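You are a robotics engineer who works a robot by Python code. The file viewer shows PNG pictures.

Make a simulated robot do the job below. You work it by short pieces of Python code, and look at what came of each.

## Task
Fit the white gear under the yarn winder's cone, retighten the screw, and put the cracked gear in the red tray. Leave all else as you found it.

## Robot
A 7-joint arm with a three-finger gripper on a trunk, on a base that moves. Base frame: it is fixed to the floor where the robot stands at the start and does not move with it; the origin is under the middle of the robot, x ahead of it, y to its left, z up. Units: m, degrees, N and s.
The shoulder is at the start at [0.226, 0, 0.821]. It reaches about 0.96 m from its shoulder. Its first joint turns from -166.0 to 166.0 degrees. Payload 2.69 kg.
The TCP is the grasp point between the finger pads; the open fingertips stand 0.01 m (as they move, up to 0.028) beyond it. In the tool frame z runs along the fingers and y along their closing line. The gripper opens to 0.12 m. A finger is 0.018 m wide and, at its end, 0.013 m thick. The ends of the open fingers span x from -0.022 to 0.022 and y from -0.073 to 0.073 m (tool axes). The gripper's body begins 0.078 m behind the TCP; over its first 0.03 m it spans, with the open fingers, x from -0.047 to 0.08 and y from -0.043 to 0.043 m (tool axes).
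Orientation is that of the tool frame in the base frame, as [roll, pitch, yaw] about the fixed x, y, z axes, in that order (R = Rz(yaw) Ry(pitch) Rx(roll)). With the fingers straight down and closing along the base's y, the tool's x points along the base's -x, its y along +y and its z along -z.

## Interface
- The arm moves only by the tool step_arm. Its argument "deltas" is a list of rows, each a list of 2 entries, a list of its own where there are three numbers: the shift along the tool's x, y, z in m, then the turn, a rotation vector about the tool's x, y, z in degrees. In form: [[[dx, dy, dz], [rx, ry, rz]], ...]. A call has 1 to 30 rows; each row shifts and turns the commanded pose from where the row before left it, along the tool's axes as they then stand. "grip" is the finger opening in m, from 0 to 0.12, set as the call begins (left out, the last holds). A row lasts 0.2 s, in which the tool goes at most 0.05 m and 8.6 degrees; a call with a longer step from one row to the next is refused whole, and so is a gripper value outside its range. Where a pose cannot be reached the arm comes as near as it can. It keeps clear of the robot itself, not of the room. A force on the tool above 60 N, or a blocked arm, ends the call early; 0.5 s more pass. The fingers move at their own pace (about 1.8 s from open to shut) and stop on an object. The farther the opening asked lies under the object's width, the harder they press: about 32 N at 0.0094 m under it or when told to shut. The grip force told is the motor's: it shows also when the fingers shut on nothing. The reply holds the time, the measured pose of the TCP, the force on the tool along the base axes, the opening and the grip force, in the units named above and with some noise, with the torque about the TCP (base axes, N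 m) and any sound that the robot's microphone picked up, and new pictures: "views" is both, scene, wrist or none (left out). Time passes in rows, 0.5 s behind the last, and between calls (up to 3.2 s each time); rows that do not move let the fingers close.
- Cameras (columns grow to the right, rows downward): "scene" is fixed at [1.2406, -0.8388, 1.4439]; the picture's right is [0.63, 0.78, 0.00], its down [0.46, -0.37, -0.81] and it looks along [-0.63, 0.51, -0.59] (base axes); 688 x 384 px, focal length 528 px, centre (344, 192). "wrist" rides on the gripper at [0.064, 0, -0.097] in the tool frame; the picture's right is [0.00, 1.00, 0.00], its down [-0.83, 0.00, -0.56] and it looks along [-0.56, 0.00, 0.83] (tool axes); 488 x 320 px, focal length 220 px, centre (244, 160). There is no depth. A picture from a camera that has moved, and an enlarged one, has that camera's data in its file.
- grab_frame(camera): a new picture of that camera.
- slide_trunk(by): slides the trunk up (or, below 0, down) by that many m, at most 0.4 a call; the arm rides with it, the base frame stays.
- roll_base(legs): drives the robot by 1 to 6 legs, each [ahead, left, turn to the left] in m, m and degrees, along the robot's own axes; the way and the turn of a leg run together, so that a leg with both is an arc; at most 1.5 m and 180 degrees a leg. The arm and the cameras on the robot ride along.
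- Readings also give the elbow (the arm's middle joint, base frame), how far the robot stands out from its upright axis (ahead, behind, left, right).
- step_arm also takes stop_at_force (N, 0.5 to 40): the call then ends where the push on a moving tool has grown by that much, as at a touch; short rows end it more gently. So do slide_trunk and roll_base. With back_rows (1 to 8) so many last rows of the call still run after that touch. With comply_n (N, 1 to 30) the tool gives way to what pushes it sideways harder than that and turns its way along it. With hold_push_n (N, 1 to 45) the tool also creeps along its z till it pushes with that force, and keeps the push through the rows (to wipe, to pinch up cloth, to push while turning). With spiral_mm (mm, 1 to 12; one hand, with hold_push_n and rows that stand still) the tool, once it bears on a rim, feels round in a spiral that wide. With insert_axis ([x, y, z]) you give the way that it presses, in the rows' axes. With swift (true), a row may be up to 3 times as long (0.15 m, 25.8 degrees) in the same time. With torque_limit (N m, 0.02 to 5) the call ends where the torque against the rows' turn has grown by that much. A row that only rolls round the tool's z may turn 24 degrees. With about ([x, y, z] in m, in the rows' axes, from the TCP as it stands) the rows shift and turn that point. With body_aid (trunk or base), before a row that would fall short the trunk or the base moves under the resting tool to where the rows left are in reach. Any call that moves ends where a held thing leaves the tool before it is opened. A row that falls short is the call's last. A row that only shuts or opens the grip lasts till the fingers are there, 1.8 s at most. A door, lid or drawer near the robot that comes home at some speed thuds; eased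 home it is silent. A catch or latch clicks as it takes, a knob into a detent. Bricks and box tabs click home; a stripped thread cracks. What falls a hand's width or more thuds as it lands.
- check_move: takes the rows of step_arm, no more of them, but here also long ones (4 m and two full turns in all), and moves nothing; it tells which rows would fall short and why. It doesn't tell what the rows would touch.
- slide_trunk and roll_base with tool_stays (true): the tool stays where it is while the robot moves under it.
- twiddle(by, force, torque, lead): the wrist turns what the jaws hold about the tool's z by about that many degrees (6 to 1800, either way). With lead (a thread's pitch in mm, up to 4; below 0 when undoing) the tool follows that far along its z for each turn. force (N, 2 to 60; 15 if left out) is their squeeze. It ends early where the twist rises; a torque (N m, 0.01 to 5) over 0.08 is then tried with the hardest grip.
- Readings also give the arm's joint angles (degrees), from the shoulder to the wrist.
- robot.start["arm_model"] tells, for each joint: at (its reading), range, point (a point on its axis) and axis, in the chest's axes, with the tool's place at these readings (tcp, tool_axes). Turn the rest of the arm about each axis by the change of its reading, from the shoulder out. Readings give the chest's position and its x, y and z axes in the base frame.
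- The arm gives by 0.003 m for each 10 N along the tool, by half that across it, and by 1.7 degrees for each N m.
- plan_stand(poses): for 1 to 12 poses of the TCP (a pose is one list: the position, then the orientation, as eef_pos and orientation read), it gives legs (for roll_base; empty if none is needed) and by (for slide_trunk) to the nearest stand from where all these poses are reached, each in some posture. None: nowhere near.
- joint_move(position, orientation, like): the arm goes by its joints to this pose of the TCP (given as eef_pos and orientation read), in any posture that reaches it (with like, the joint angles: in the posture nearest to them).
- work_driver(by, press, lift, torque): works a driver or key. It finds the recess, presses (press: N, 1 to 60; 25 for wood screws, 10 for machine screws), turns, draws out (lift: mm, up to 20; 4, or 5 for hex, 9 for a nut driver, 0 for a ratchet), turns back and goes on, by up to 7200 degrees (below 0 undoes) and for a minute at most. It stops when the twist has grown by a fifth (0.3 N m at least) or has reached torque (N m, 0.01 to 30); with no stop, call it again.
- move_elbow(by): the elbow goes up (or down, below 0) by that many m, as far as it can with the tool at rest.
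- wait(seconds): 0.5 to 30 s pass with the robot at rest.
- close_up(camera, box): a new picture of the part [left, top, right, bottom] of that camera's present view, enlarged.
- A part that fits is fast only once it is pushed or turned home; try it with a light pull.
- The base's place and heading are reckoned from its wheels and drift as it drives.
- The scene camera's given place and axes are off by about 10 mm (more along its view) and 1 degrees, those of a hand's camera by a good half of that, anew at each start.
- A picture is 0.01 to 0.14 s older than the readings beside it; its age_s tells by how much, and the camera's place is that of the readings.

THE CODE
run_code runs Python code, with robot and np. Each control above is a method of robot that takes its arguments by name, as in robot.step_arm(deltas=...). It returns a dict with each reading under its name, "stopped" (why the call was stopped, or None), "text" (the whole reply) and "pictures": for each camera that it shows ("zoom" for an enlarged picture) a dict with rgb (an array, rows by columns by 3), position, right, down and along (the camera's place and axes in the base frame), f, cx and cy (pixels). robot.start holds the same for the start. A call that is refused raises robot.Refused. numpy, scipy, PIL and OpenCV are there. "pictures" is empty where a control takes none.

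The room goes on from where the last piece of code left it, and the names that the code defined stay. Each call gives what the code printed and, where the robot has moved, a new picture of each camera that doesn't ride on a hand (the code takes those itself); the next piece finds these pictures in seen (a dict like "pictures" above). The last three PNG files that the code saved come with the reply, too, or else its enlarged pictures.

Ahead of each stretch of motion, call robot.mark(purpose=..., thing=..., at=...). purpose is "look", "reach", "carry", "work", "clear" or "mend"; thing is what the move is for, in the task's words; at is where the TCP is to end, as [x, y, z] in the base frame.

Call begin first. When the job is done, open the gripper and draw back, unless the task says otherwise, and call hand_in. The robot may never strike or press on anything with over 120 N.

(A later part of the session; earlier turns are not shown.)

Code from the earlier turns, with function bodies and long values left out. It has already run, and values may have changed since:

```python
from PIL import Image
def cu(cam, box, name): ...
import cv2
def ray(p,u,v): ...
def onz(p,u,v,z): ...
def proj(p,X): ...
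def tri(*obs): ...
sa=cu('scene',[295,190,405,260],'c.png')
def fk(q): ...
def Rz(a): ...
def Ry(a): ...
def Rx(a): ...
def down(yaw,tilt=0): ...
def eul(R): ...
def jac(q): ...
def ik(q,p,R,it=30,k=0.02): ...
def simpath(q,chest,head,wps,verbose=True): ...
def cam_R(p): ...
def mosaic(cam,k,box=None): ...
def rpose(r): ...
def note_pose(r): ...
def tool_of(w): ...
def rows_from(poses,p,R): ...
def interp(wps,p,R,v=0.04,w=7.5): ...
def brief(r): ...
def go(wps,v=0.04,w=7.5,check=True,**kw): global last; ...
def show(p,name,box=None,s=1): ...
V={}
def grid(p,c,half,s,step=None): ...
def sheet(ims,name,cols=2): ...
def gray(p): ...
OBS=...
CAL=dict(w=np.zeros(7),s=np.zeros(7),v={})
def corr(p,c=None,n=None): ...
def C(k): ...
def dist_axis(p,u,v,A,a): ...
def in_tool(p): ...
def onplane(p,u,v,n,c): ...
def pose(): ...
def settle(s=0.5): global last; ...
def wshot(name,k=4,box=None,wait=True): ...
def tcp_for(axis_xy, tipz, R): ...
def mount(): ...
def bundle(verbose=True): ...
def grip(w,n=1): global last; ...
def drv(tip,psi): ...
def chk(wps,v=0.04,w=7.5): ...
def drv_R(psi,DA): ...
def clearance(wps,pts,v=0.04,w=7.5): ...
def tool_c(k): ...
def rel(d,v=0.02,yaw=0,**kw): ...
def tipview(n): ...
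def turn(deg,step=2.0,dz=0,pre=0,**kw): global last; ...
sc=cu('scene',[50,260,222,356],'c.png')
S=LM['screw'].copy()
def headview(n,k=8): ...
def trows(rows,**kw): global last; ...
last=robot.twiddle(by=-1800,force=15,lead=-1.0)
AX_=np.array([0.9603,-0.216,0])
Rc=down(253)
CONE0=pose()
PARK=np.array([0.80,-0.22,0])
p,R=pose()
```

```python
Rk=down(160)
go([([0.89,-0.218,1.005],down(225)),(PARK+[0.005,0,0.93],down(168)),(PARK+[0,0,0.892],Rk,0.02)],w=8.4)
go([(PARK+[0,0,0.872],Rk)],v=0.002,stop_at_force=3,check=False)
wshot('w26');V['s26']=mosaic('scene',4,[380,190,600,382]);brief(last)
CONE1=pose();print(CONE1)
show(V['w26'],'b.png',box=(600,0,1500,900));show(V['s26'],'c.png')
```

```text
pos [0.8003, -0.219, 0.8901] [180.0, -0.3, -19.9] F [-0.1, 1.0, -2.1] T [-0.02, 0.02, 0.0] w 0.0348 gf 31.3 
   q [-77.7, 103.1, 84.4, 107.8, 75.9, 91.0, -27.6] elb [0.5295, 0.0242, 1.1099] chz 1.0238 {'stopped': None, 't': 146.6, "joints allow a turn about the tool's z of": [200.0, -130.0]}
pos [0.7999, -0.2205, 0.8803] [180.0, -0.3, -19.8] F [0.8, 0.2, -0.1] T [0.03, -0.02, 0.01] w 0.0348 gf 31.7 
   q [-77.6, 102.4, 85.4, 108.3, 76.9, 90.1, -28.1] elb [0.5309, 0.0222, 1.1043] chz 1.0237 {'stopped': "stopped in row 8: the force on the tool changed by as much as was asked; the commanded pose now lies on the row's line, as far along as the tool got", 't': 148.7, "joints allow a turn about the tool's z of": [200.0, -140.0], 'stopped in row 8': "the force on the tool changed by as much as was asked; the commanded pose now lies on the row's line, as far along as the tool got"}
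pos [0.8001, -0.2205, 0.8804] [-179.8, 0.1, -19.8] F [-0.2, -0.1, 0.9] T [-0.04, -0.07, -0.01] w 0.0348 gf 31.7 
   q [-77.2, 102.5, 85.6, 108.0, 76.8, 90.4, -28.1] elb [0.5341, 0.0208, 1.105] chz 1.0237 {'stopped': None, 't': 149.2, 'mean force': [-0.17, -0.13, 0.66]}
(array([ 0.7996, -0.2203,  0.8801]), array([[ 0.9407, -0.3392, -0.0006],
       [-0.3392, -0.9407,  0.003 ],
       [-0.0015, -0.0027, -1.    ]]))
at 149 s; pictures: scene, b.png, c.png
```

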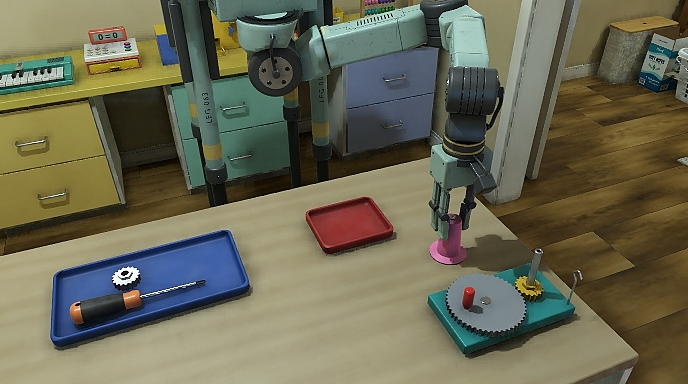

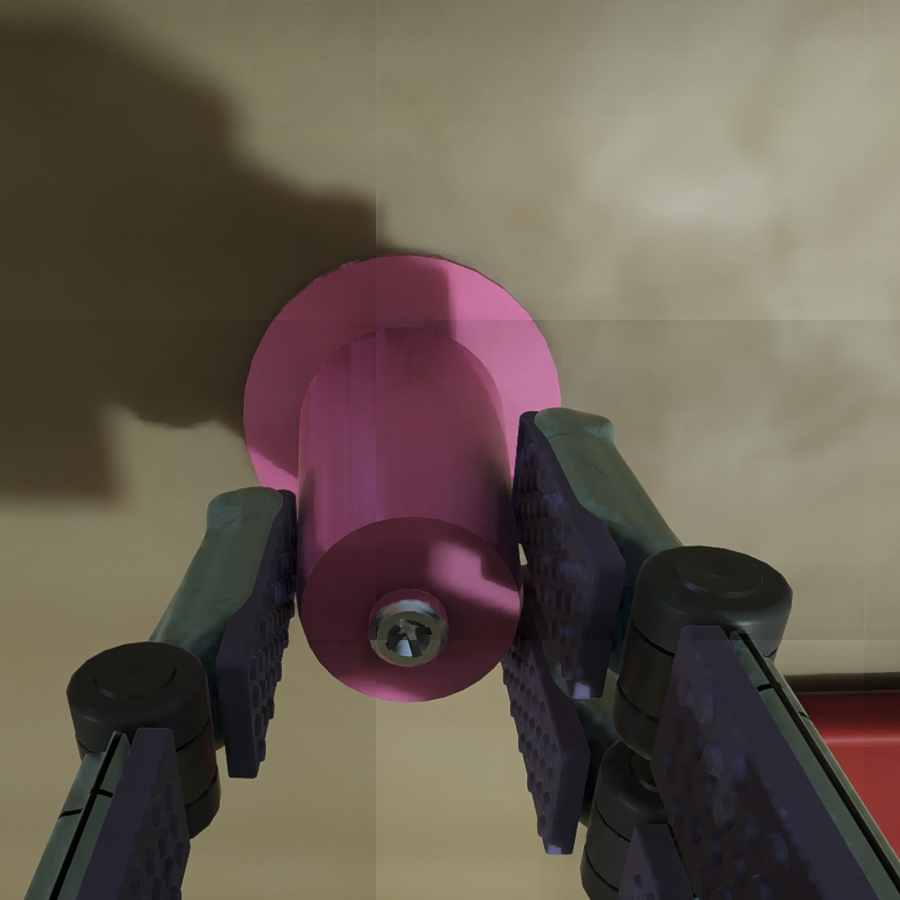

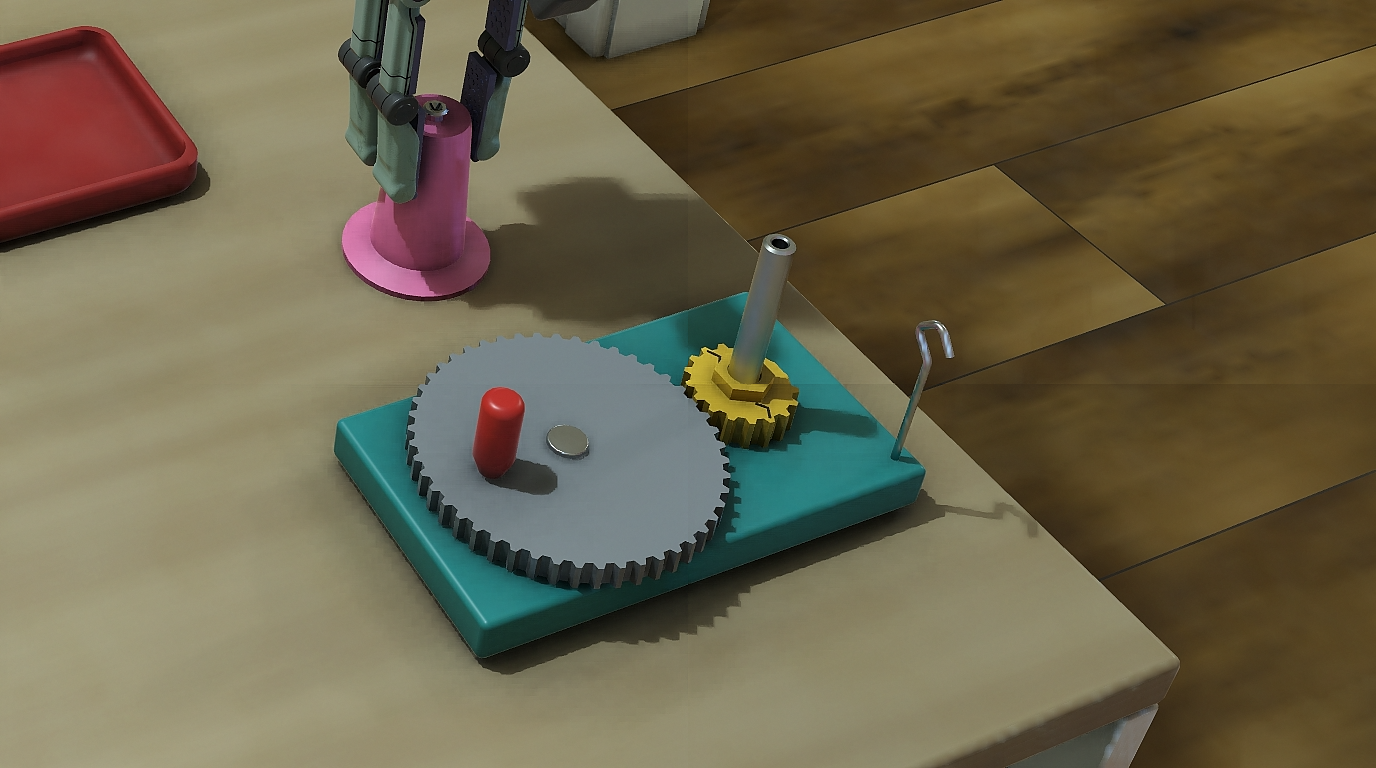

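```python
V['s27']=mosaic('scene',8,[480,230,566,326])
def rect(p,c,half,res=0.0001):
    n=int(2*half/res);xs=(np.arange(n)+0.5)*res-half
    X,Y=np.meshgrid(xs,-xs);P=np.stack([X+c[0],Y+c[1],0*X+c[2]],-1).reshape(-1,3)
    uv=proj(p,P).reshape(n,n,2).astype(np.float32)-0.5
    return Image.fromarray(cv2.remap(p['rgb'],uv[...,0],uv[...,1],cv2.INTER_CUBIC))
def cross(im):
    from PIL import ImageDraw
    d=ImageDraw.Draw(im);u=im.width/2;d.line([(u-6,u),(u+6,u)],fill='red');d.line([(u,u-6),(u,u+6)],fill='red');return im
robot.mark(purpose='clear',thing="yarn winder's cone",at=(PARK+[0,0,0.93]).tolist())
grip(0.056)
wshot('w27',k=8,box=[220,150,280,200],wait=False)
Ry_=down(61)
robot.mark(purpose='reach',thing='cracked gear',at=(AX_+[0,0,0.851]).tolist())
p,R=pose()
go([(p+[0,0,0.05],down(150),0.025),([0.88,-0.218,0.962],down(105)),(AX_+[0,0,0.955],down(68)),(AX_+[0,0,0.885],Ry_,0.025)],w=8.4)
wshot('w28',k=8,box=[190,40,310,160]);wshot('w28b',wait=False)
show(V['w28b'],'a.png',box=(600,0,1500,900))
sheet([cross(rect(C('w28'),AX_+[0,0,0.8372],0.032)),cross(rect(C('s27'),AX_+[0,0,0.8372],0.032))],'b.png')
sheet([cross(rect(C('w28'),AX_+[0,0,0.8432],0.016,0.00005)),cross(rect(C('s27'),AX_+[0,0,0.8432],0.016,0.00005))],'c.png')
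```

```text
pos [0.8, -0.2205, 0.8804] [-179.8, 0.1, -19.8] F [0.3, -0.1, -0.2] T [0.0, 0.02, -0.01] w 0.0555 gf 0.1 
   q [-77.2, 102.6, 85.6, 108.0, 76.8, 90.4, -28.1] elb [0.5341, 0.0208, 1.105] chz 1.0237 {'stopped': None, 't': 150.0, 'mean force': [-0.03, -0.36, 0.38], "joints allow a turn about the tool's z of": [200.0, -140.0]}
pos [0.9621, -0.2185, 0.886] [179.9, -0.1, -119.3] F [-0.1, -0.2, 0.1] T [0.01, -0.01, 0.01] w 0.0555 gf 0.0 
   q [-54.6, 97.1, 85.0, 66.7, 85.4, 97.4, 89.8] elb [0.6352, -0.0748, 1.0733] chz 1.0238 {'stopped': None, 't': 153.8, "joints allow a turn about the tool's z of": [80.0, -260.0]}
at 154 s; pictures: scene, a.png, b.png, c.png
```

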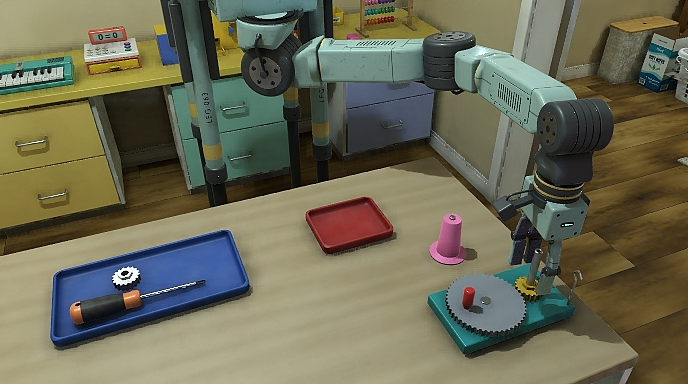

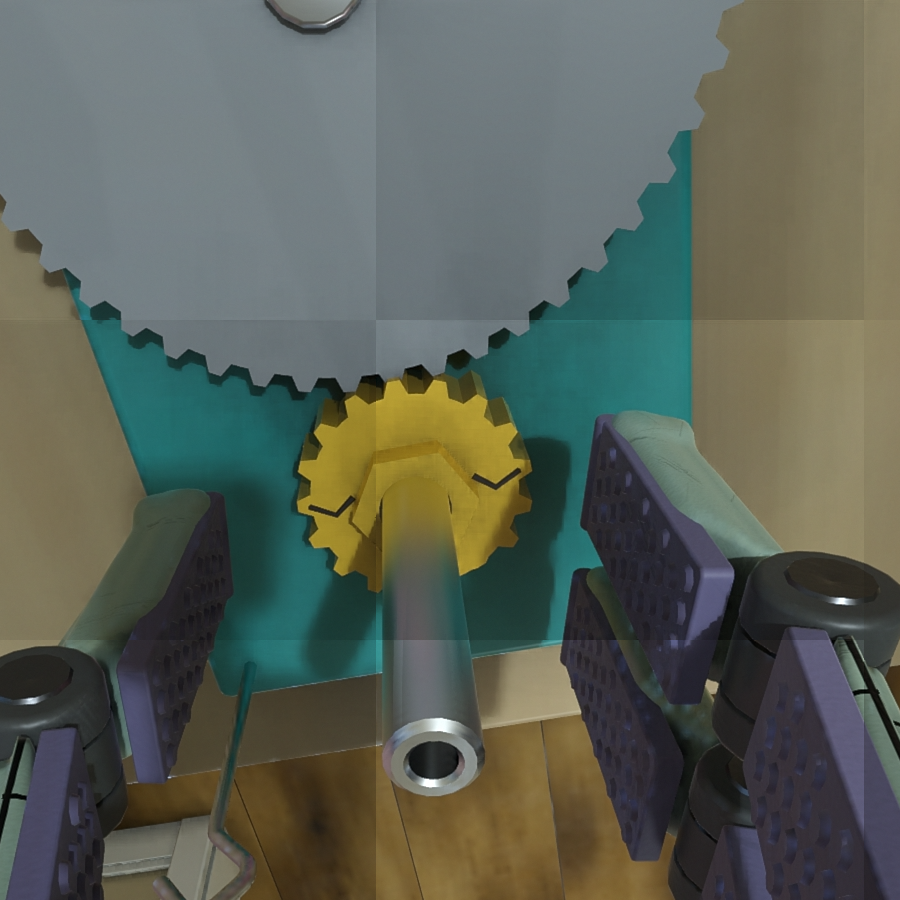

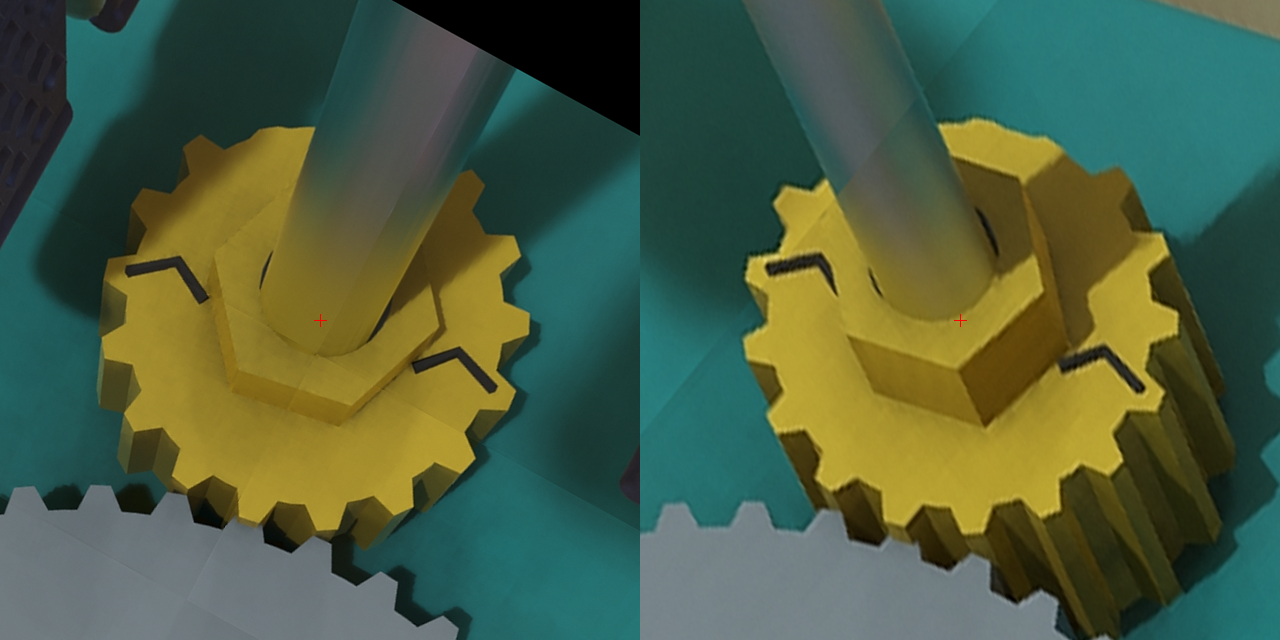

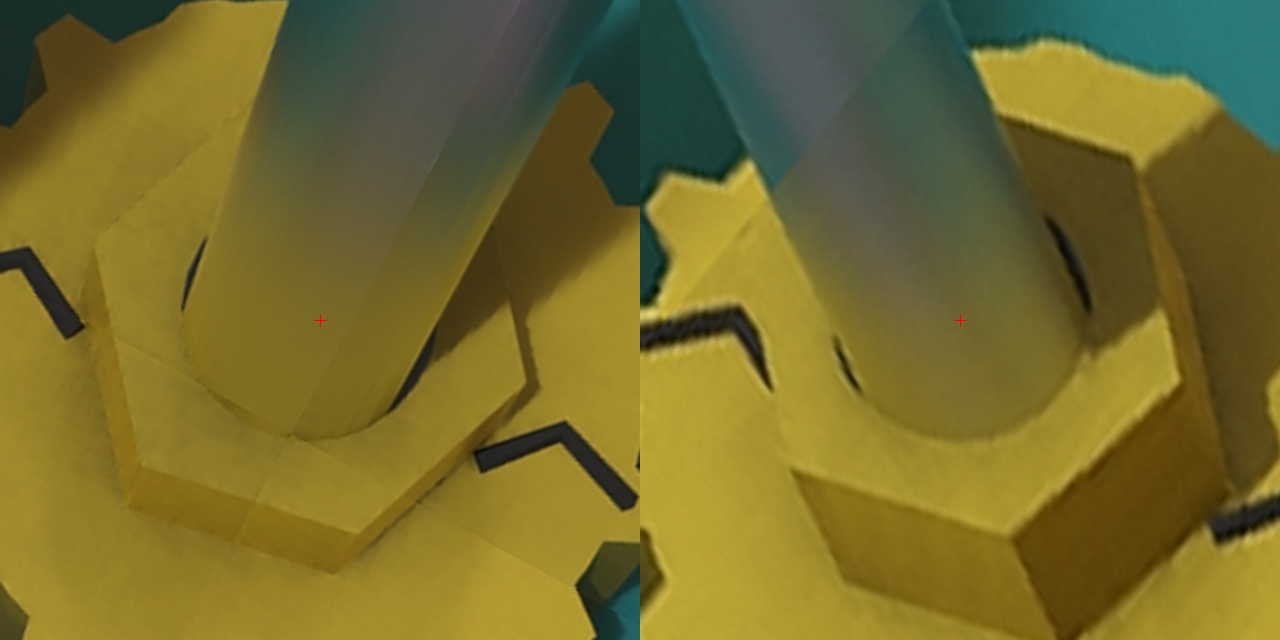

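```python
OBS['shaft']={'w28b':(1033.5,760),'s26':(780,243.5)}
LM=bundle(False);print(LM['shaft'],LM['screw'],CAL['v']['w28b'])
p,R=V['w28b']['tool'];wt=in_tool(V['w28b'])
print('shaft top in tool',onz(wt,1033.5,760,p[2]-LM['shaft'][2]))
gc=R.T@(AX_+[-0.0004,0.0002,0.8372]-p);print('gear in tool',gc)
go([(p+R@[gc[0],gc[1]-0.0002,0.012],Ry_,0.012),(p+R@[gc[0],gc[1]-0.0002,0]+[0,0,0.853-p[2]],Ry_,0.005)],stop_at_force=5)
if not last['stopped']: grip(0.0)
wshot('w29');brief(last);show(V['w29'],'a.png',box=(600,100,1500,1100))
V['s29']=mosaic('scene',4,[430,230,602,326]);show(V['s29'],'b.png',s=1.5)
```

```text
[ 0.9598 -0.2155  0.9096] [ 0.9601 -0.2161  0.9198] [ 0.0001  0.0002  0.0002  0.0006 -0.0002  0.    ]
shaft top in tool [-0.0006  0.0026 -0.0234]
gear in tool [-0.0011  0.0024  0.0489]
pos [0.9609, -0.2147, 0.8521] [180.0, 0.0, -119.1] F [-0.4, 0.3, -0.9] T [0.0, 0.03, 0.0] w 0.0555 gf 0.0 
   q [-55.6, 94.6, 86.7, 68.5, 86.9, 94.8, 89.3] elb [0.6313, -0.0674, 1.0556] chz 1.0237 {'stopped': None, 't': 156.3, "joints allow a turn about the tool's z of": [80.0, -260.0]}
pos [0.9608, -0.2147, 0.8519] [179.9, 0.0, -119.1] F [-0.8, 0.3, -0.2] T [-0.01, -0.04, 0.0] w 0.0395 gf 31.5 
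   q [-55.6, 94.6, 86.7, 68.5, 86.9, 94.8, 89.3] elb [0.6313, -0.0674, 1.0556] chz 1.0237 {'stopped': None, 't': 157.2, 'mean force': [0.0, 0.14, -0.13], "joints allow a turn about the tool's z of": [80.0, -260.0]}
pos [0.9609, -0.2147, 0.8519] [179.9, 0.0, -119.1] F [-1.2, -0.2, -0.5] T [-0.02, 0.02, -0.04] w 0.0395 gf 32.0 
   q [-55.6, 94.6, 86.7, 68.5, 86.9, 94.8, 89.3] elb [0.6313, -0.0674, 1.0556] chz 1.0237 {'stopped': None, 't': 157.8, 'mean force': [-0.43, 0.2, 0.16]}
at 158 s; pictures: scene, a.png, b.png
```

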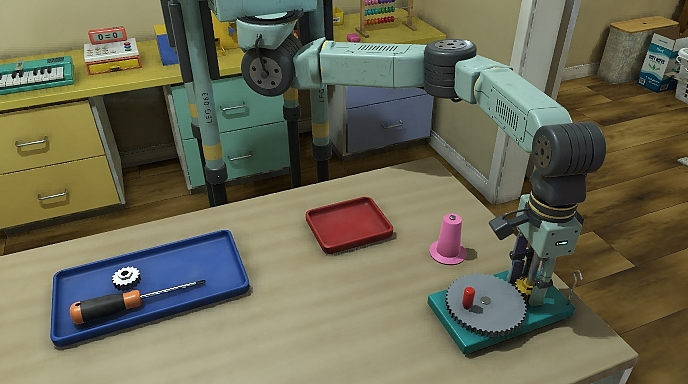

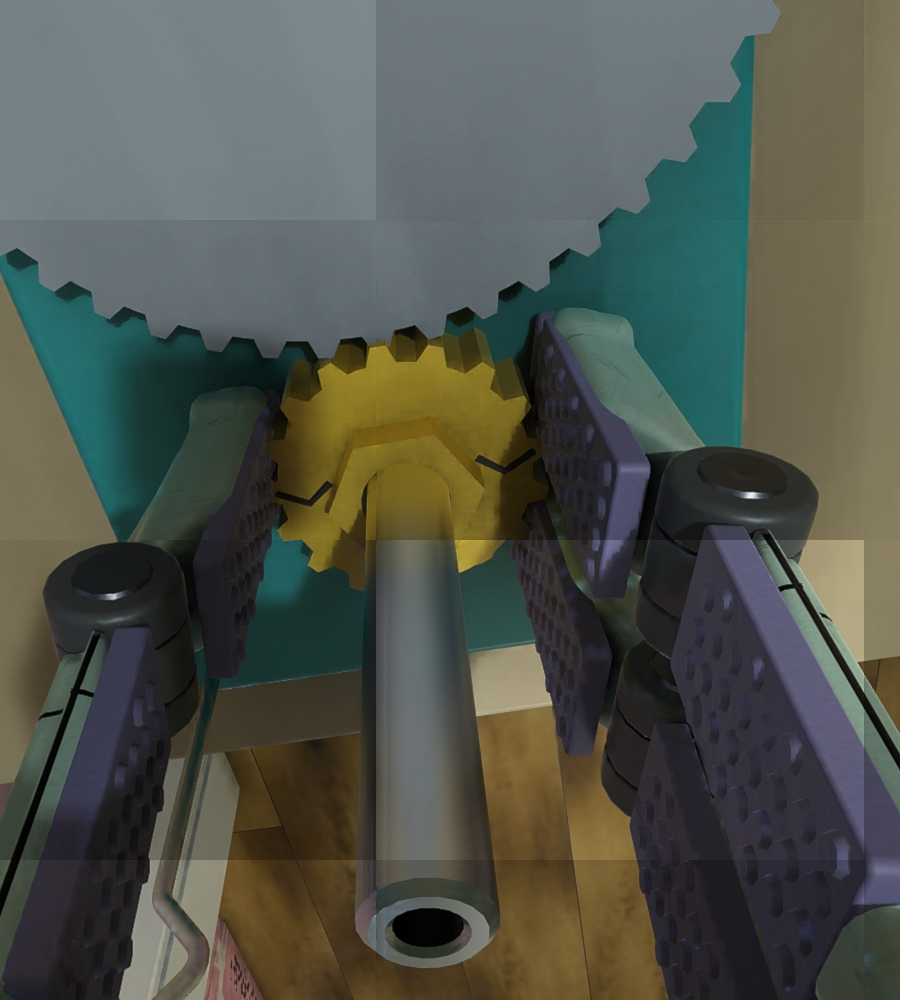

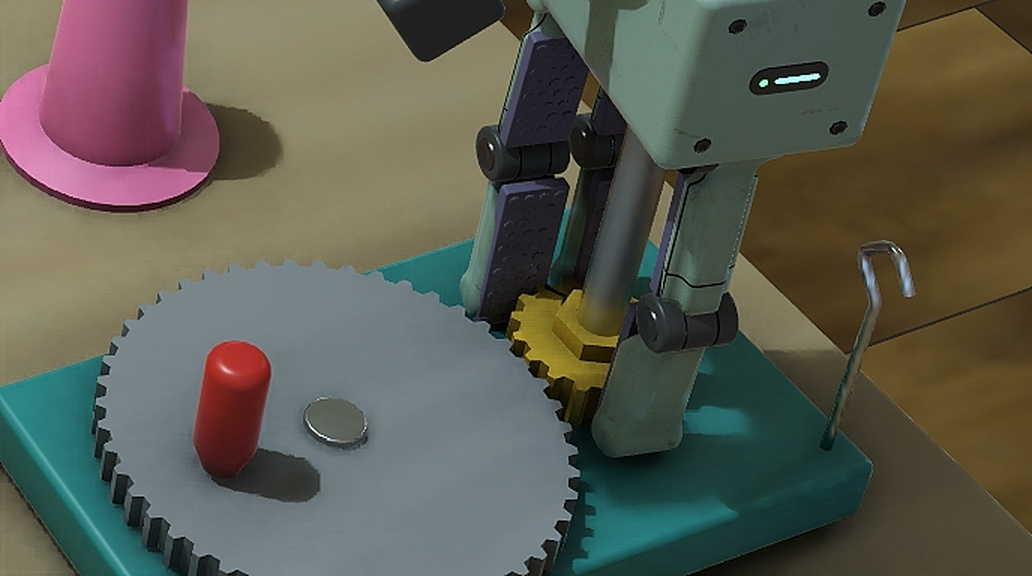

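```python
GEAR0=pose()
sac=corr(sa);RT=np.mean([onz(sac,*uv,0.818) for uv in [(110,117),(445,40),(573,215),(213,308)]],0);print('red tray',RT)
robot.mark(purpose='carry',thing='cracked gear',at=[RT[0]+0.008,RT[1],0.834])
p,R=pose()
go([(p+[0,0,0.104],R,0.006)],stop_at_force=8)
wshot('w30');brief(last);show(V['w30'],'a.png',box=(600,0,1500,900))
V['s30']=mosaic('scene',8,[84,254,170,302])
WG=onz(C('s30'),*(proj(C('s30'),onz(corr(sc),299.5,50,0.8247))),0.8247);print(WG)
sheet([cross(rect(C('s30'),WG-[0,0,0.006],0.032)),cross(rect(C('s30'),WG,0.016,0.00005))],'b.png')
V['s31']=mosaic('scene',4,[430,190,602,382]);show(V['s31'],'c.png')
PR=np.array([RT[0]+0.008,RT[1],0])
path=[([0.88,-0.29,0.965],down(61)),([0.72,-0.32,0.93],down(58)),(PR+[0,0,0.875],down(55)),(PR+[0,0,0.846],down(55),0.015)]
chk(path)
_=simpath(np.array(last['joint angles']),np.array(last['chest position']),-16.6,[('p',w_[0],w_[1]) for w_ in path+[(PR+[0,0,0.89],down(55)),([0.58,-0.5,0.9],down(25)),(WG+[0,0,0.05],down(-10))]])
```

```text
red tray [ 0.633 -0.315  0.818]
pos [0.96, -0.2153, 0.9573] [179.9, -0.1, -119.3] F [0.4, -0.3, -0.1] T [-0.05, -0.02, -0.01] w 0.0395 gf 31.5 
   q [-53.3, 102.7, 82.3, 62.3, 82.1, 102.6, 91.8] elb [0.6336, -0.0841, 1.1066] chz 1.0237 {'stopped': None, 't': 162.3, "joints allow a turn about the tool's z of": [80.0, -270.0]}
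pos [0.96, -0.2153, 0.9572] [-180.0, 0.0, -119.0] F [0.3, -0.2, 0.3] T [-0.02, 0.01, -0.03] w 0.0395 gf 31.8 
   q [-53.2, 102.7, 82.3, 62.3, 82.1, 102.6, 91.8] elb [0.6336, -0.0841, 1.1066] chz 1.0237 {'stopped': None, 't': 162.9, 'mean force': [-0.01, 0.3, -0.26]}
[ 0.5103 -0.6962  0.8247]
13 every row is in reach
p [-59. 105.  80.  85.  75. 101.  73.] err 0.000 0.0 dq 9 elbow [ 0.61 -0.06  1.12]
p [-72. 105.  75. 121.  70.  94.  54.] err 0.000 0.0 dq 8 elbow [0.56 0.   1.13]
p [-78. 102.  78. 138.  73.  90.  48.] err 0.000 0.0 dq 6 elbow [0.53 0.03 1.1 ]
p [-78. 100.  83. 139.  78.  87.  47.] err 0.000 0.0 dq 2 elbow [0.53 0.03 1.09]
p [-79. 103.  75. 137.  71.  91.  48.] err 0.000 0.0 dq 4 elbow [0.53 0.03 1.11]
p [-42. 106.  77. 132.  70.  89.  48.] err 0.000 0.0 dq 8 elbow [ 0.66 -0.15  1.13]
p [ -5. 102.  86. 109.  77.  90.  69.] err 0.000 0.0 dq 7 elbow [ 0.67 -0.37  1.1 ]
at 163 s; pictures: scene, a.png, b.png, c.png
```

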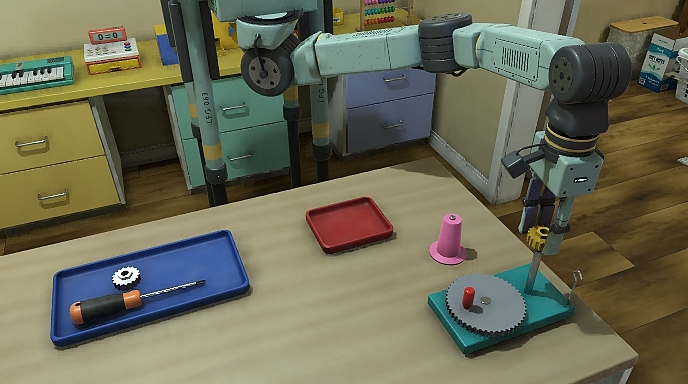

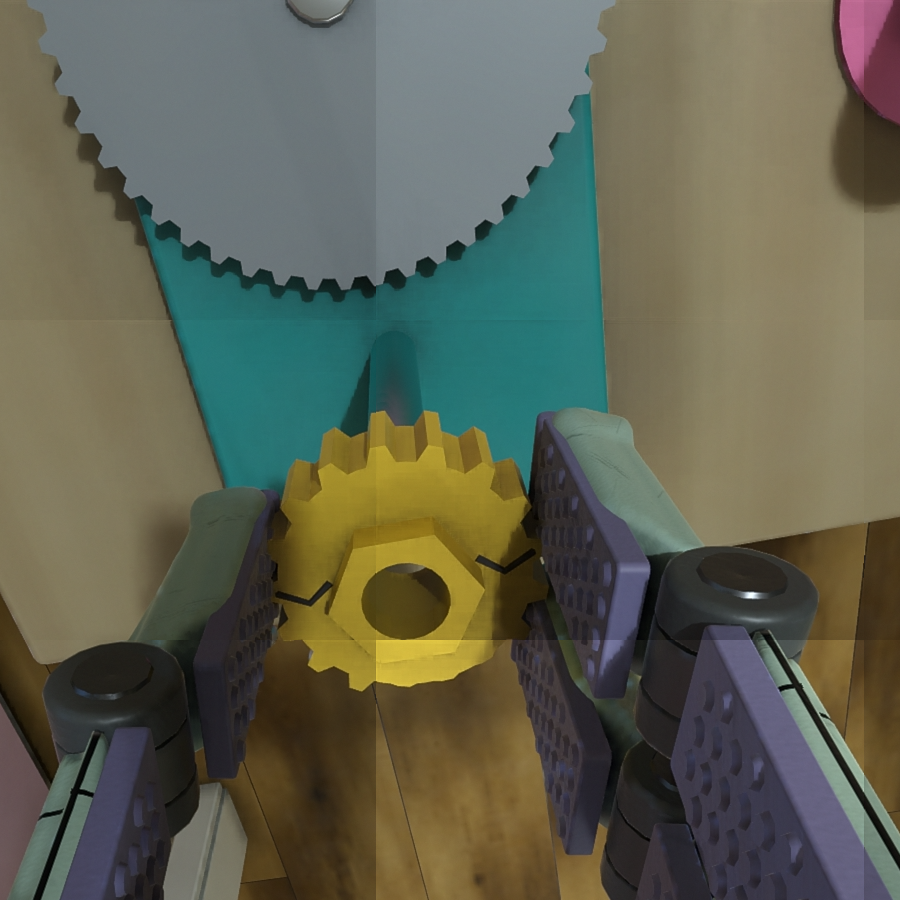

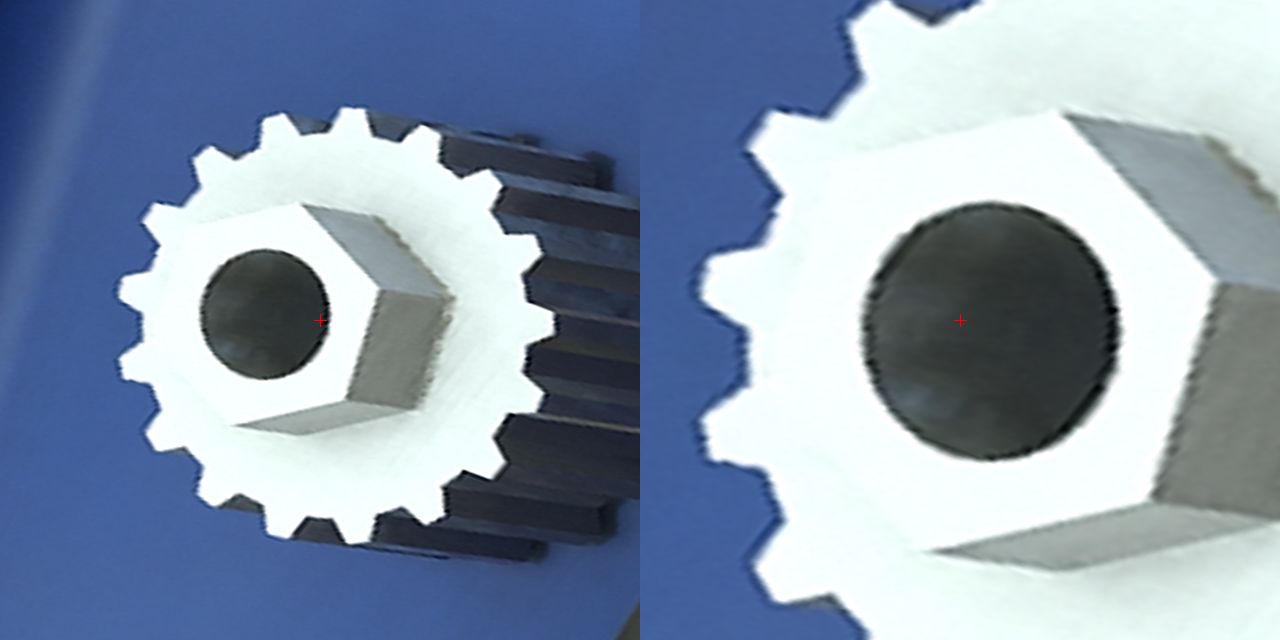

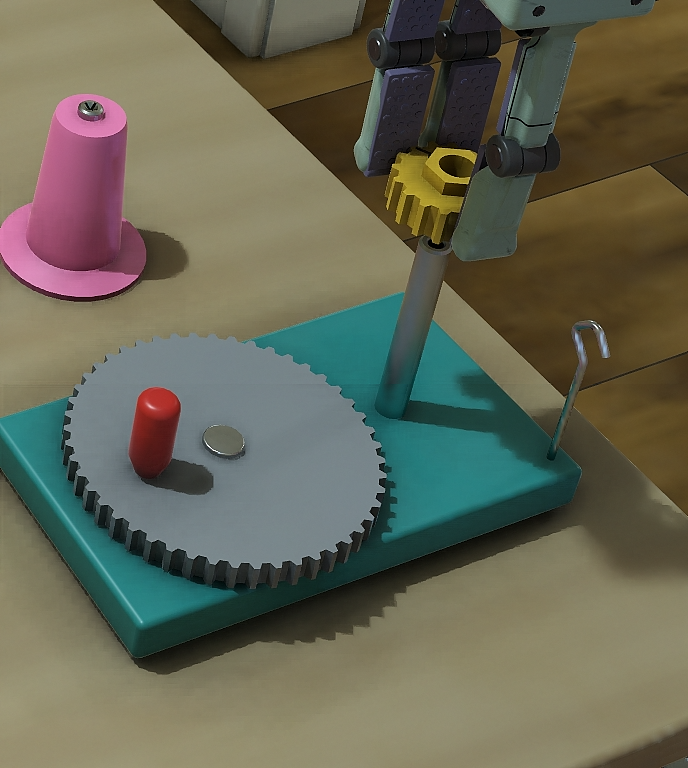

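```python
WG=WG+[0.0016,-0.0005,0]
path=[([0.88,-0.29,0.962],down(58)),([0.72,-0.32,0.93],down(48)),(PR+[0,0,0.872],down(42)),(PR+[0,0,0.845],down(40),0.015)]
go(path)
p,R=pose()
go([(p*[1,1,0]+[0,0,0.829],R)],v=0.002,stop_at_force=3,check=False)
wshot('w32');brief(last);show(V['w32'],'a.png',box=(400,0,1700,900))
sr=cu('scene',[295,190,405,260],'b.png')
```

```text
pos [0.6403, -0.3149, 0.8429] [-179.8, 0.3, -139.8] F [-0.8, 0.4, 0.5] T [-0.01, -0.01, -0.04] w 0.0395 gf 31.1 
   q [-78.0, 97.0, 82.1, 139.3, 79.7, 89.7, 61.3] elb [0.5328, 0.0323, 1.072] chz 1.0247 {'stopped': None, 't': 165.8, "joints allow a turn about the tool's z of": [110.0, -170.0]}
pos [0.6411, -0.3175, 0.8352] [-179.8, 0.3, -139.8] F [0.8, 0.5, 0.3] T [-0.01, -0.01, -0.01] w 0.0395 gf 32.0 
   q [-77.7, 96.6, 83.5, 139.3, 81.0, 89.1, 61.1] elb [0.536, 0.0305, 1.0693] chz 1.0247 {'stopped': "stopped in row 7: the force on the tool changed by as much as was asked; the commanded pose now lies on the row's line, as far along as the tool got", 't': 167.7, "joints allow a turn about the tool's z of": [110.0, -200.0], 'stopped in row 7': "the force on the tool changed by as much as was asked; the commanded pose now lies on the row's line, as far along as the tool got"}
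pos [0.6411, -0.3175, 0.8352] [-179.8, 0.3, -139.8] F [0.2, -0.1, -0.2] T [-0.01, 0.02, 0.01] w 0.0395 gf 32.1 
   q [-77.7, 96.6, 83.5, 139.3, 81.0, 89.1, 61.1] elb [0.536, 0.0305, 1.0693] chz 1.0247 {'stopped': None, 't': 168.2, 'mean force': [0.15, -0.09, 0.2]}
b.png (384, 688, 3) {'position': array([ 1.2406, -0.8388,  1.4439]), 'right': array([0.6308, 0.776 , 0.    ]), 'down': array([ 0.4564, -0.371 , -0.8087]), 'along': array([-0.6275,  0.5101, -0.5882]), 'f': 2893.8, 'cx': 311.1, 'cy': 11.0, 'age_s': 0.039}
at 168 s; pictures: scene, a.png, b.png
```

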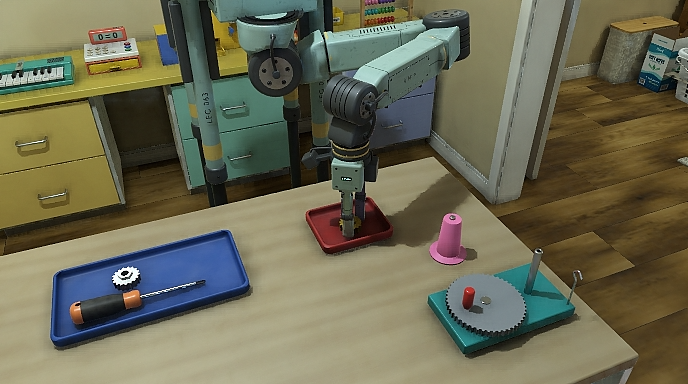

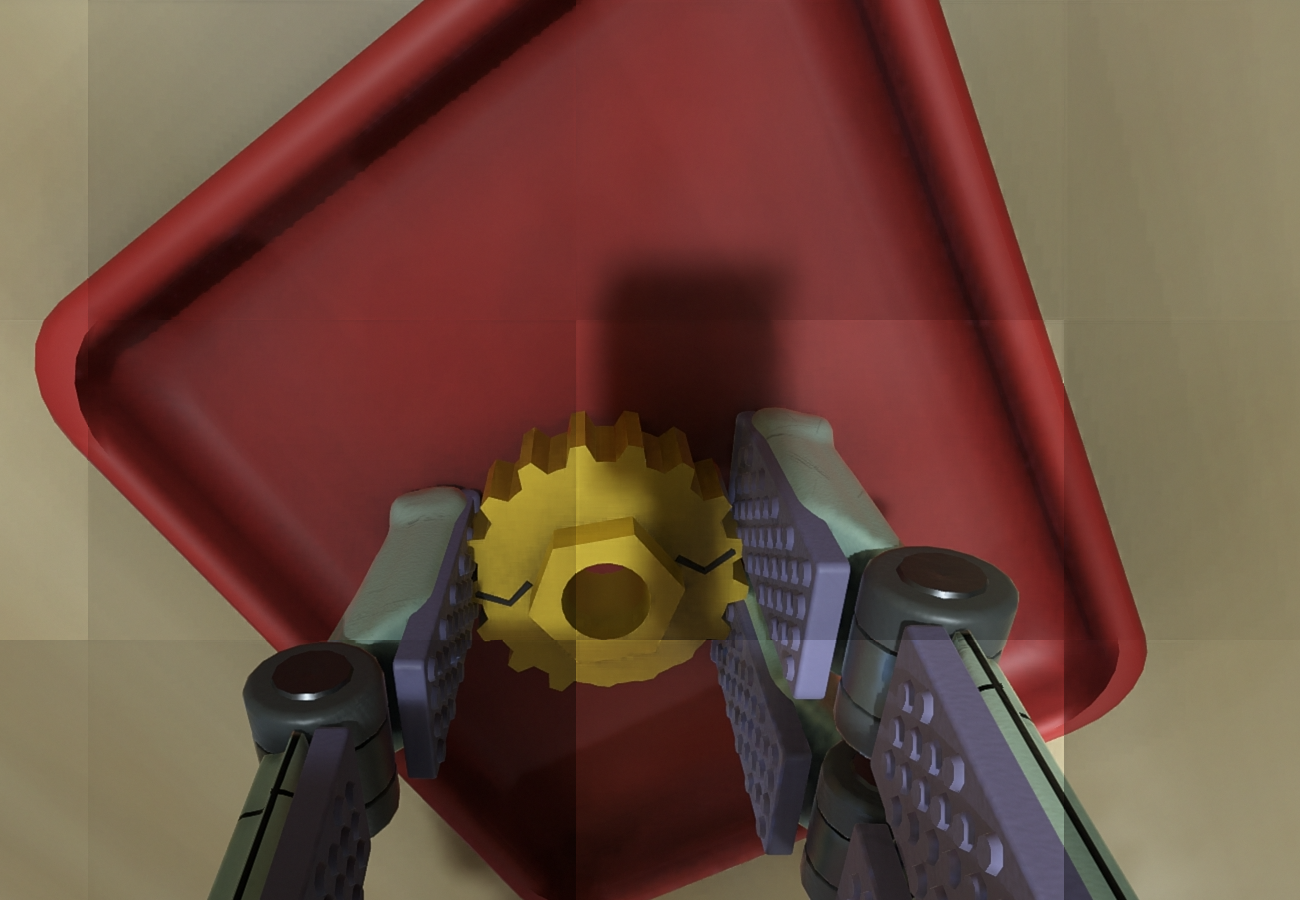

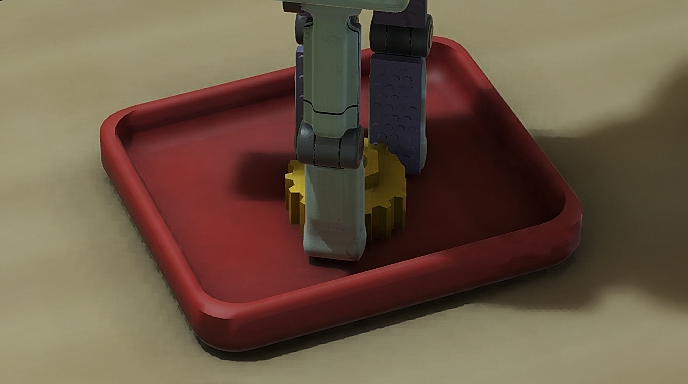

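```python
robot.mark(purpose='clear',thing='cracked gear',at=(PR+[0,0,0.88]).tolist())
grip(0.054)
p,R=pose()
Rw=down(-26)
robot.mark(purpose='reach',thing='white gear',at=[WG[0],WG[1],0.835])
go([(p+[0,0,0.04],R,0.02),([0.58,-0.5,0.895],down(8)),([WG[0]+0.003,WG[1]+0.01,0.88],Rw),([WG[0],WG[1],0.86],Rw,0.02)],w=8.4)
wshot('w33');show(V['w33'],'a.png',box=(400,0,1700,900))
wshot('w33b',k=8,box=[190,60,310,180],wait=False)
sheet([cross(rect(C('w33b'),WG-[0,0,0.006],0.032)),cross(rect(C('w33b'),WG,0.016,0.00005))],'b.png')
print(pose())
```

```text
pos [0.6411, -0.3175, 0.8352] [-179.8, 0.3, -139.8] F [-0.1, 0.6, 0.0] T [0.03, -0.01, -0.01] w 0.0535 gf 0.1 
   q [-77.7, 96.6, 83.5, 139.3, 81.0, 89.1, 61.1] elb [0.536, 0.0305, 1.0693] chz 1.0247 {'stopped': None, 't': 168.9, 'mean force': [0.02, -0.05, 0.33], "joints allow a turn about the tool's z of": [110.0, -200.0]}
pos [0.5116, -0.6965, 0.8622] [180.0, -0.3, 153.9] F [-0.2, 0.2, 0.5] T [0.02, 0.0, 0.02] w 0.0535 gf 0.1 
   q [-5.0, 101.4, 87.2, 109.2, 78.1, 88.9, 85.1] elb [0.6691, -0.3707, 1.0997] chz 1.0247 {'stopped': None, 't': 172.4, "joints allow a turn about the tool's z of": [80.0, -260.0]}
(array([ 0.5115, -0.6972,  0.8623]), array([[-0.8981,  0.4397, -0.0039],
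       [ 0.4397,  0.8981,  0.0004],
       [ 0.0036, -0.0014, -1.    ]]))
at 173 s; pictures: scene, a.png, b.png
```

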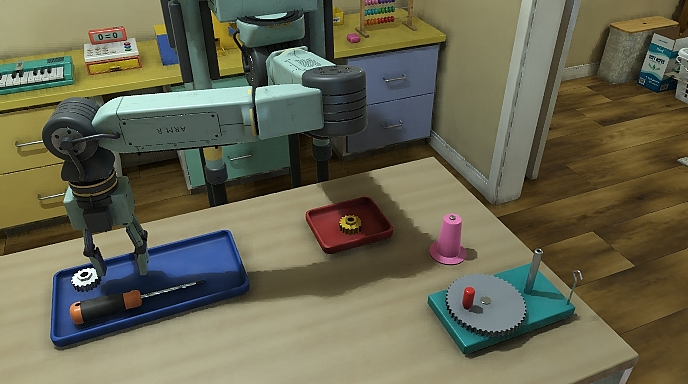

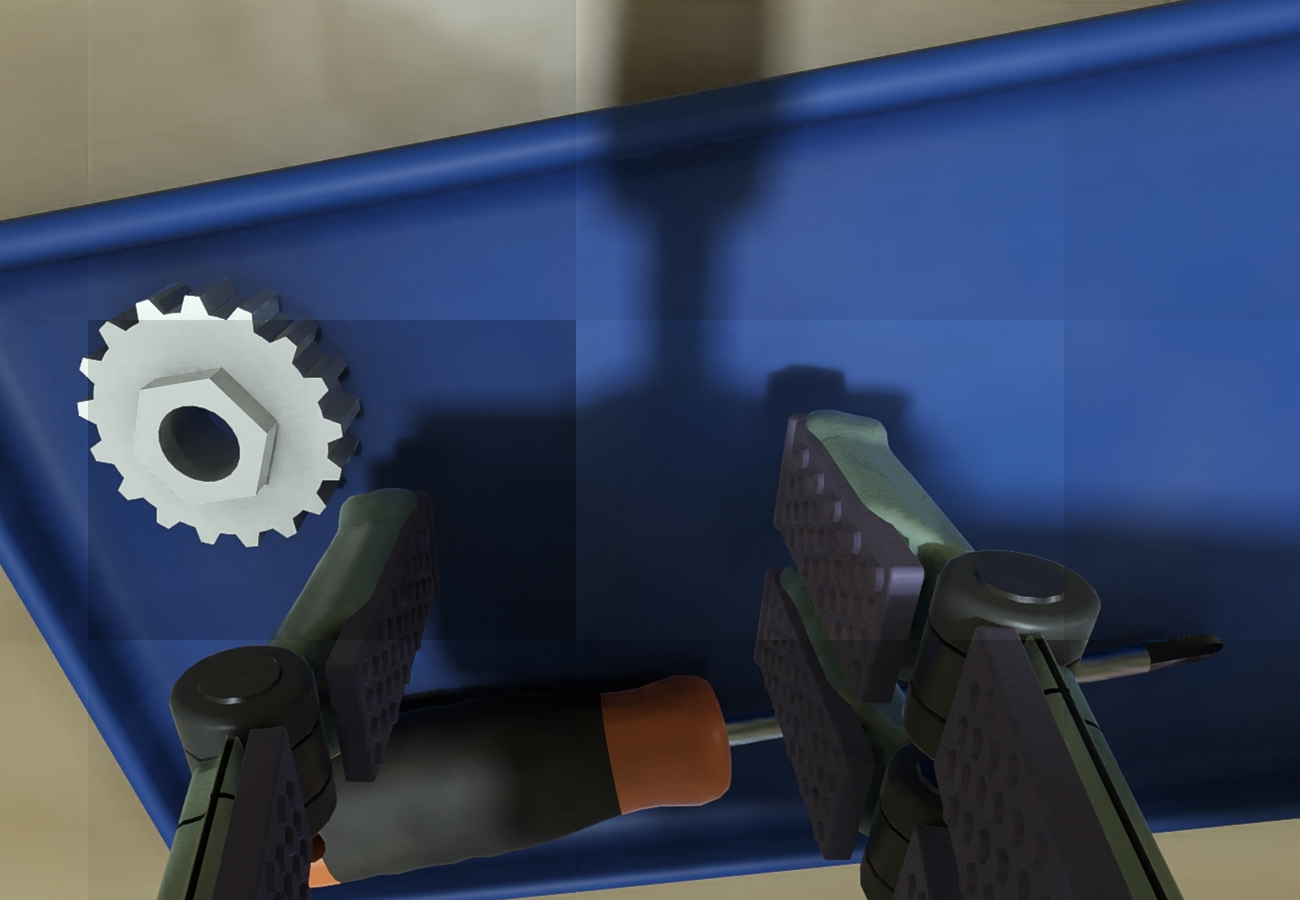

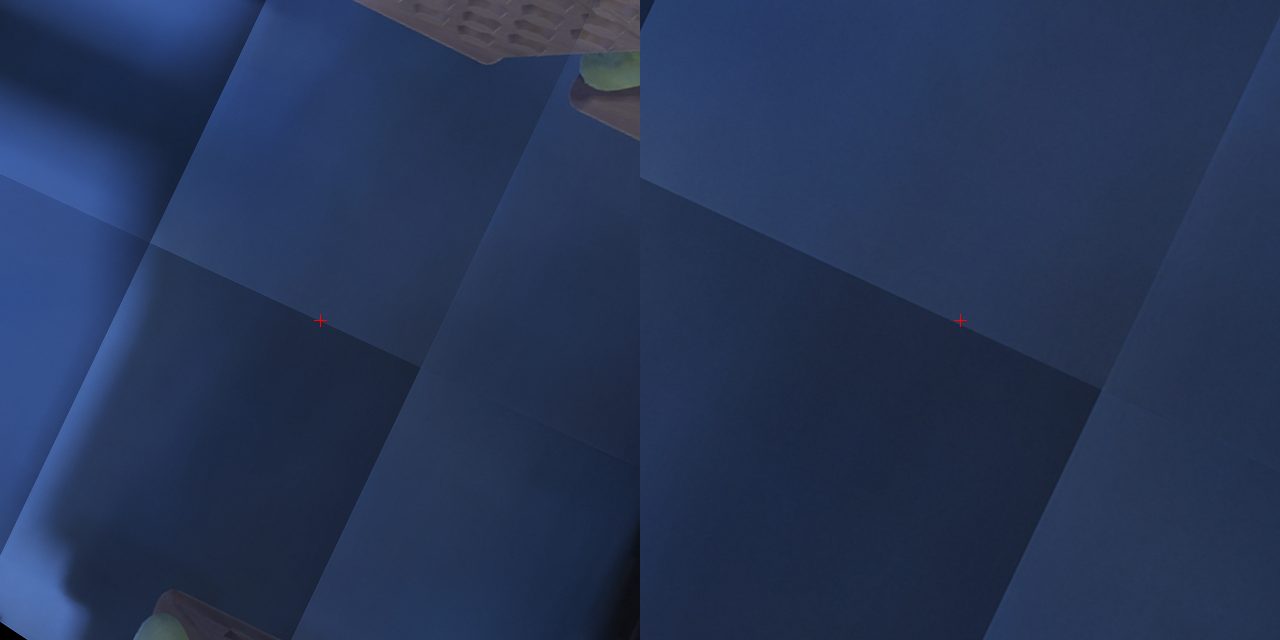

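```python
V['s33']=mosaic('scene',4,[0,96,688,384]);show(V['s33'],'c.png',s=0.6)
WG=onz(C('w33'),400+199,444,0.8247);print(WG)
wshot('w33b',k=8,box=[100,50,220,170],wait=False)
sheet([cross(rect(C('w33b'),WG-[0,0,0.006],0.032)),cross(rect(C('w33b'),WG,0.016,0.00005))],'a.png')
sheet([cross(rect(C('w33'),WG-[0,0,0.0065],0.08,0.00025)),cross(rect(C('s33'),WG-[0,0,0.0065],0.08,0.00025))],'b.png')
```

```text
[ 0.4711 -0.7508  0.8247]
at 173 s; pictures: c.png, a.png, b.png
```

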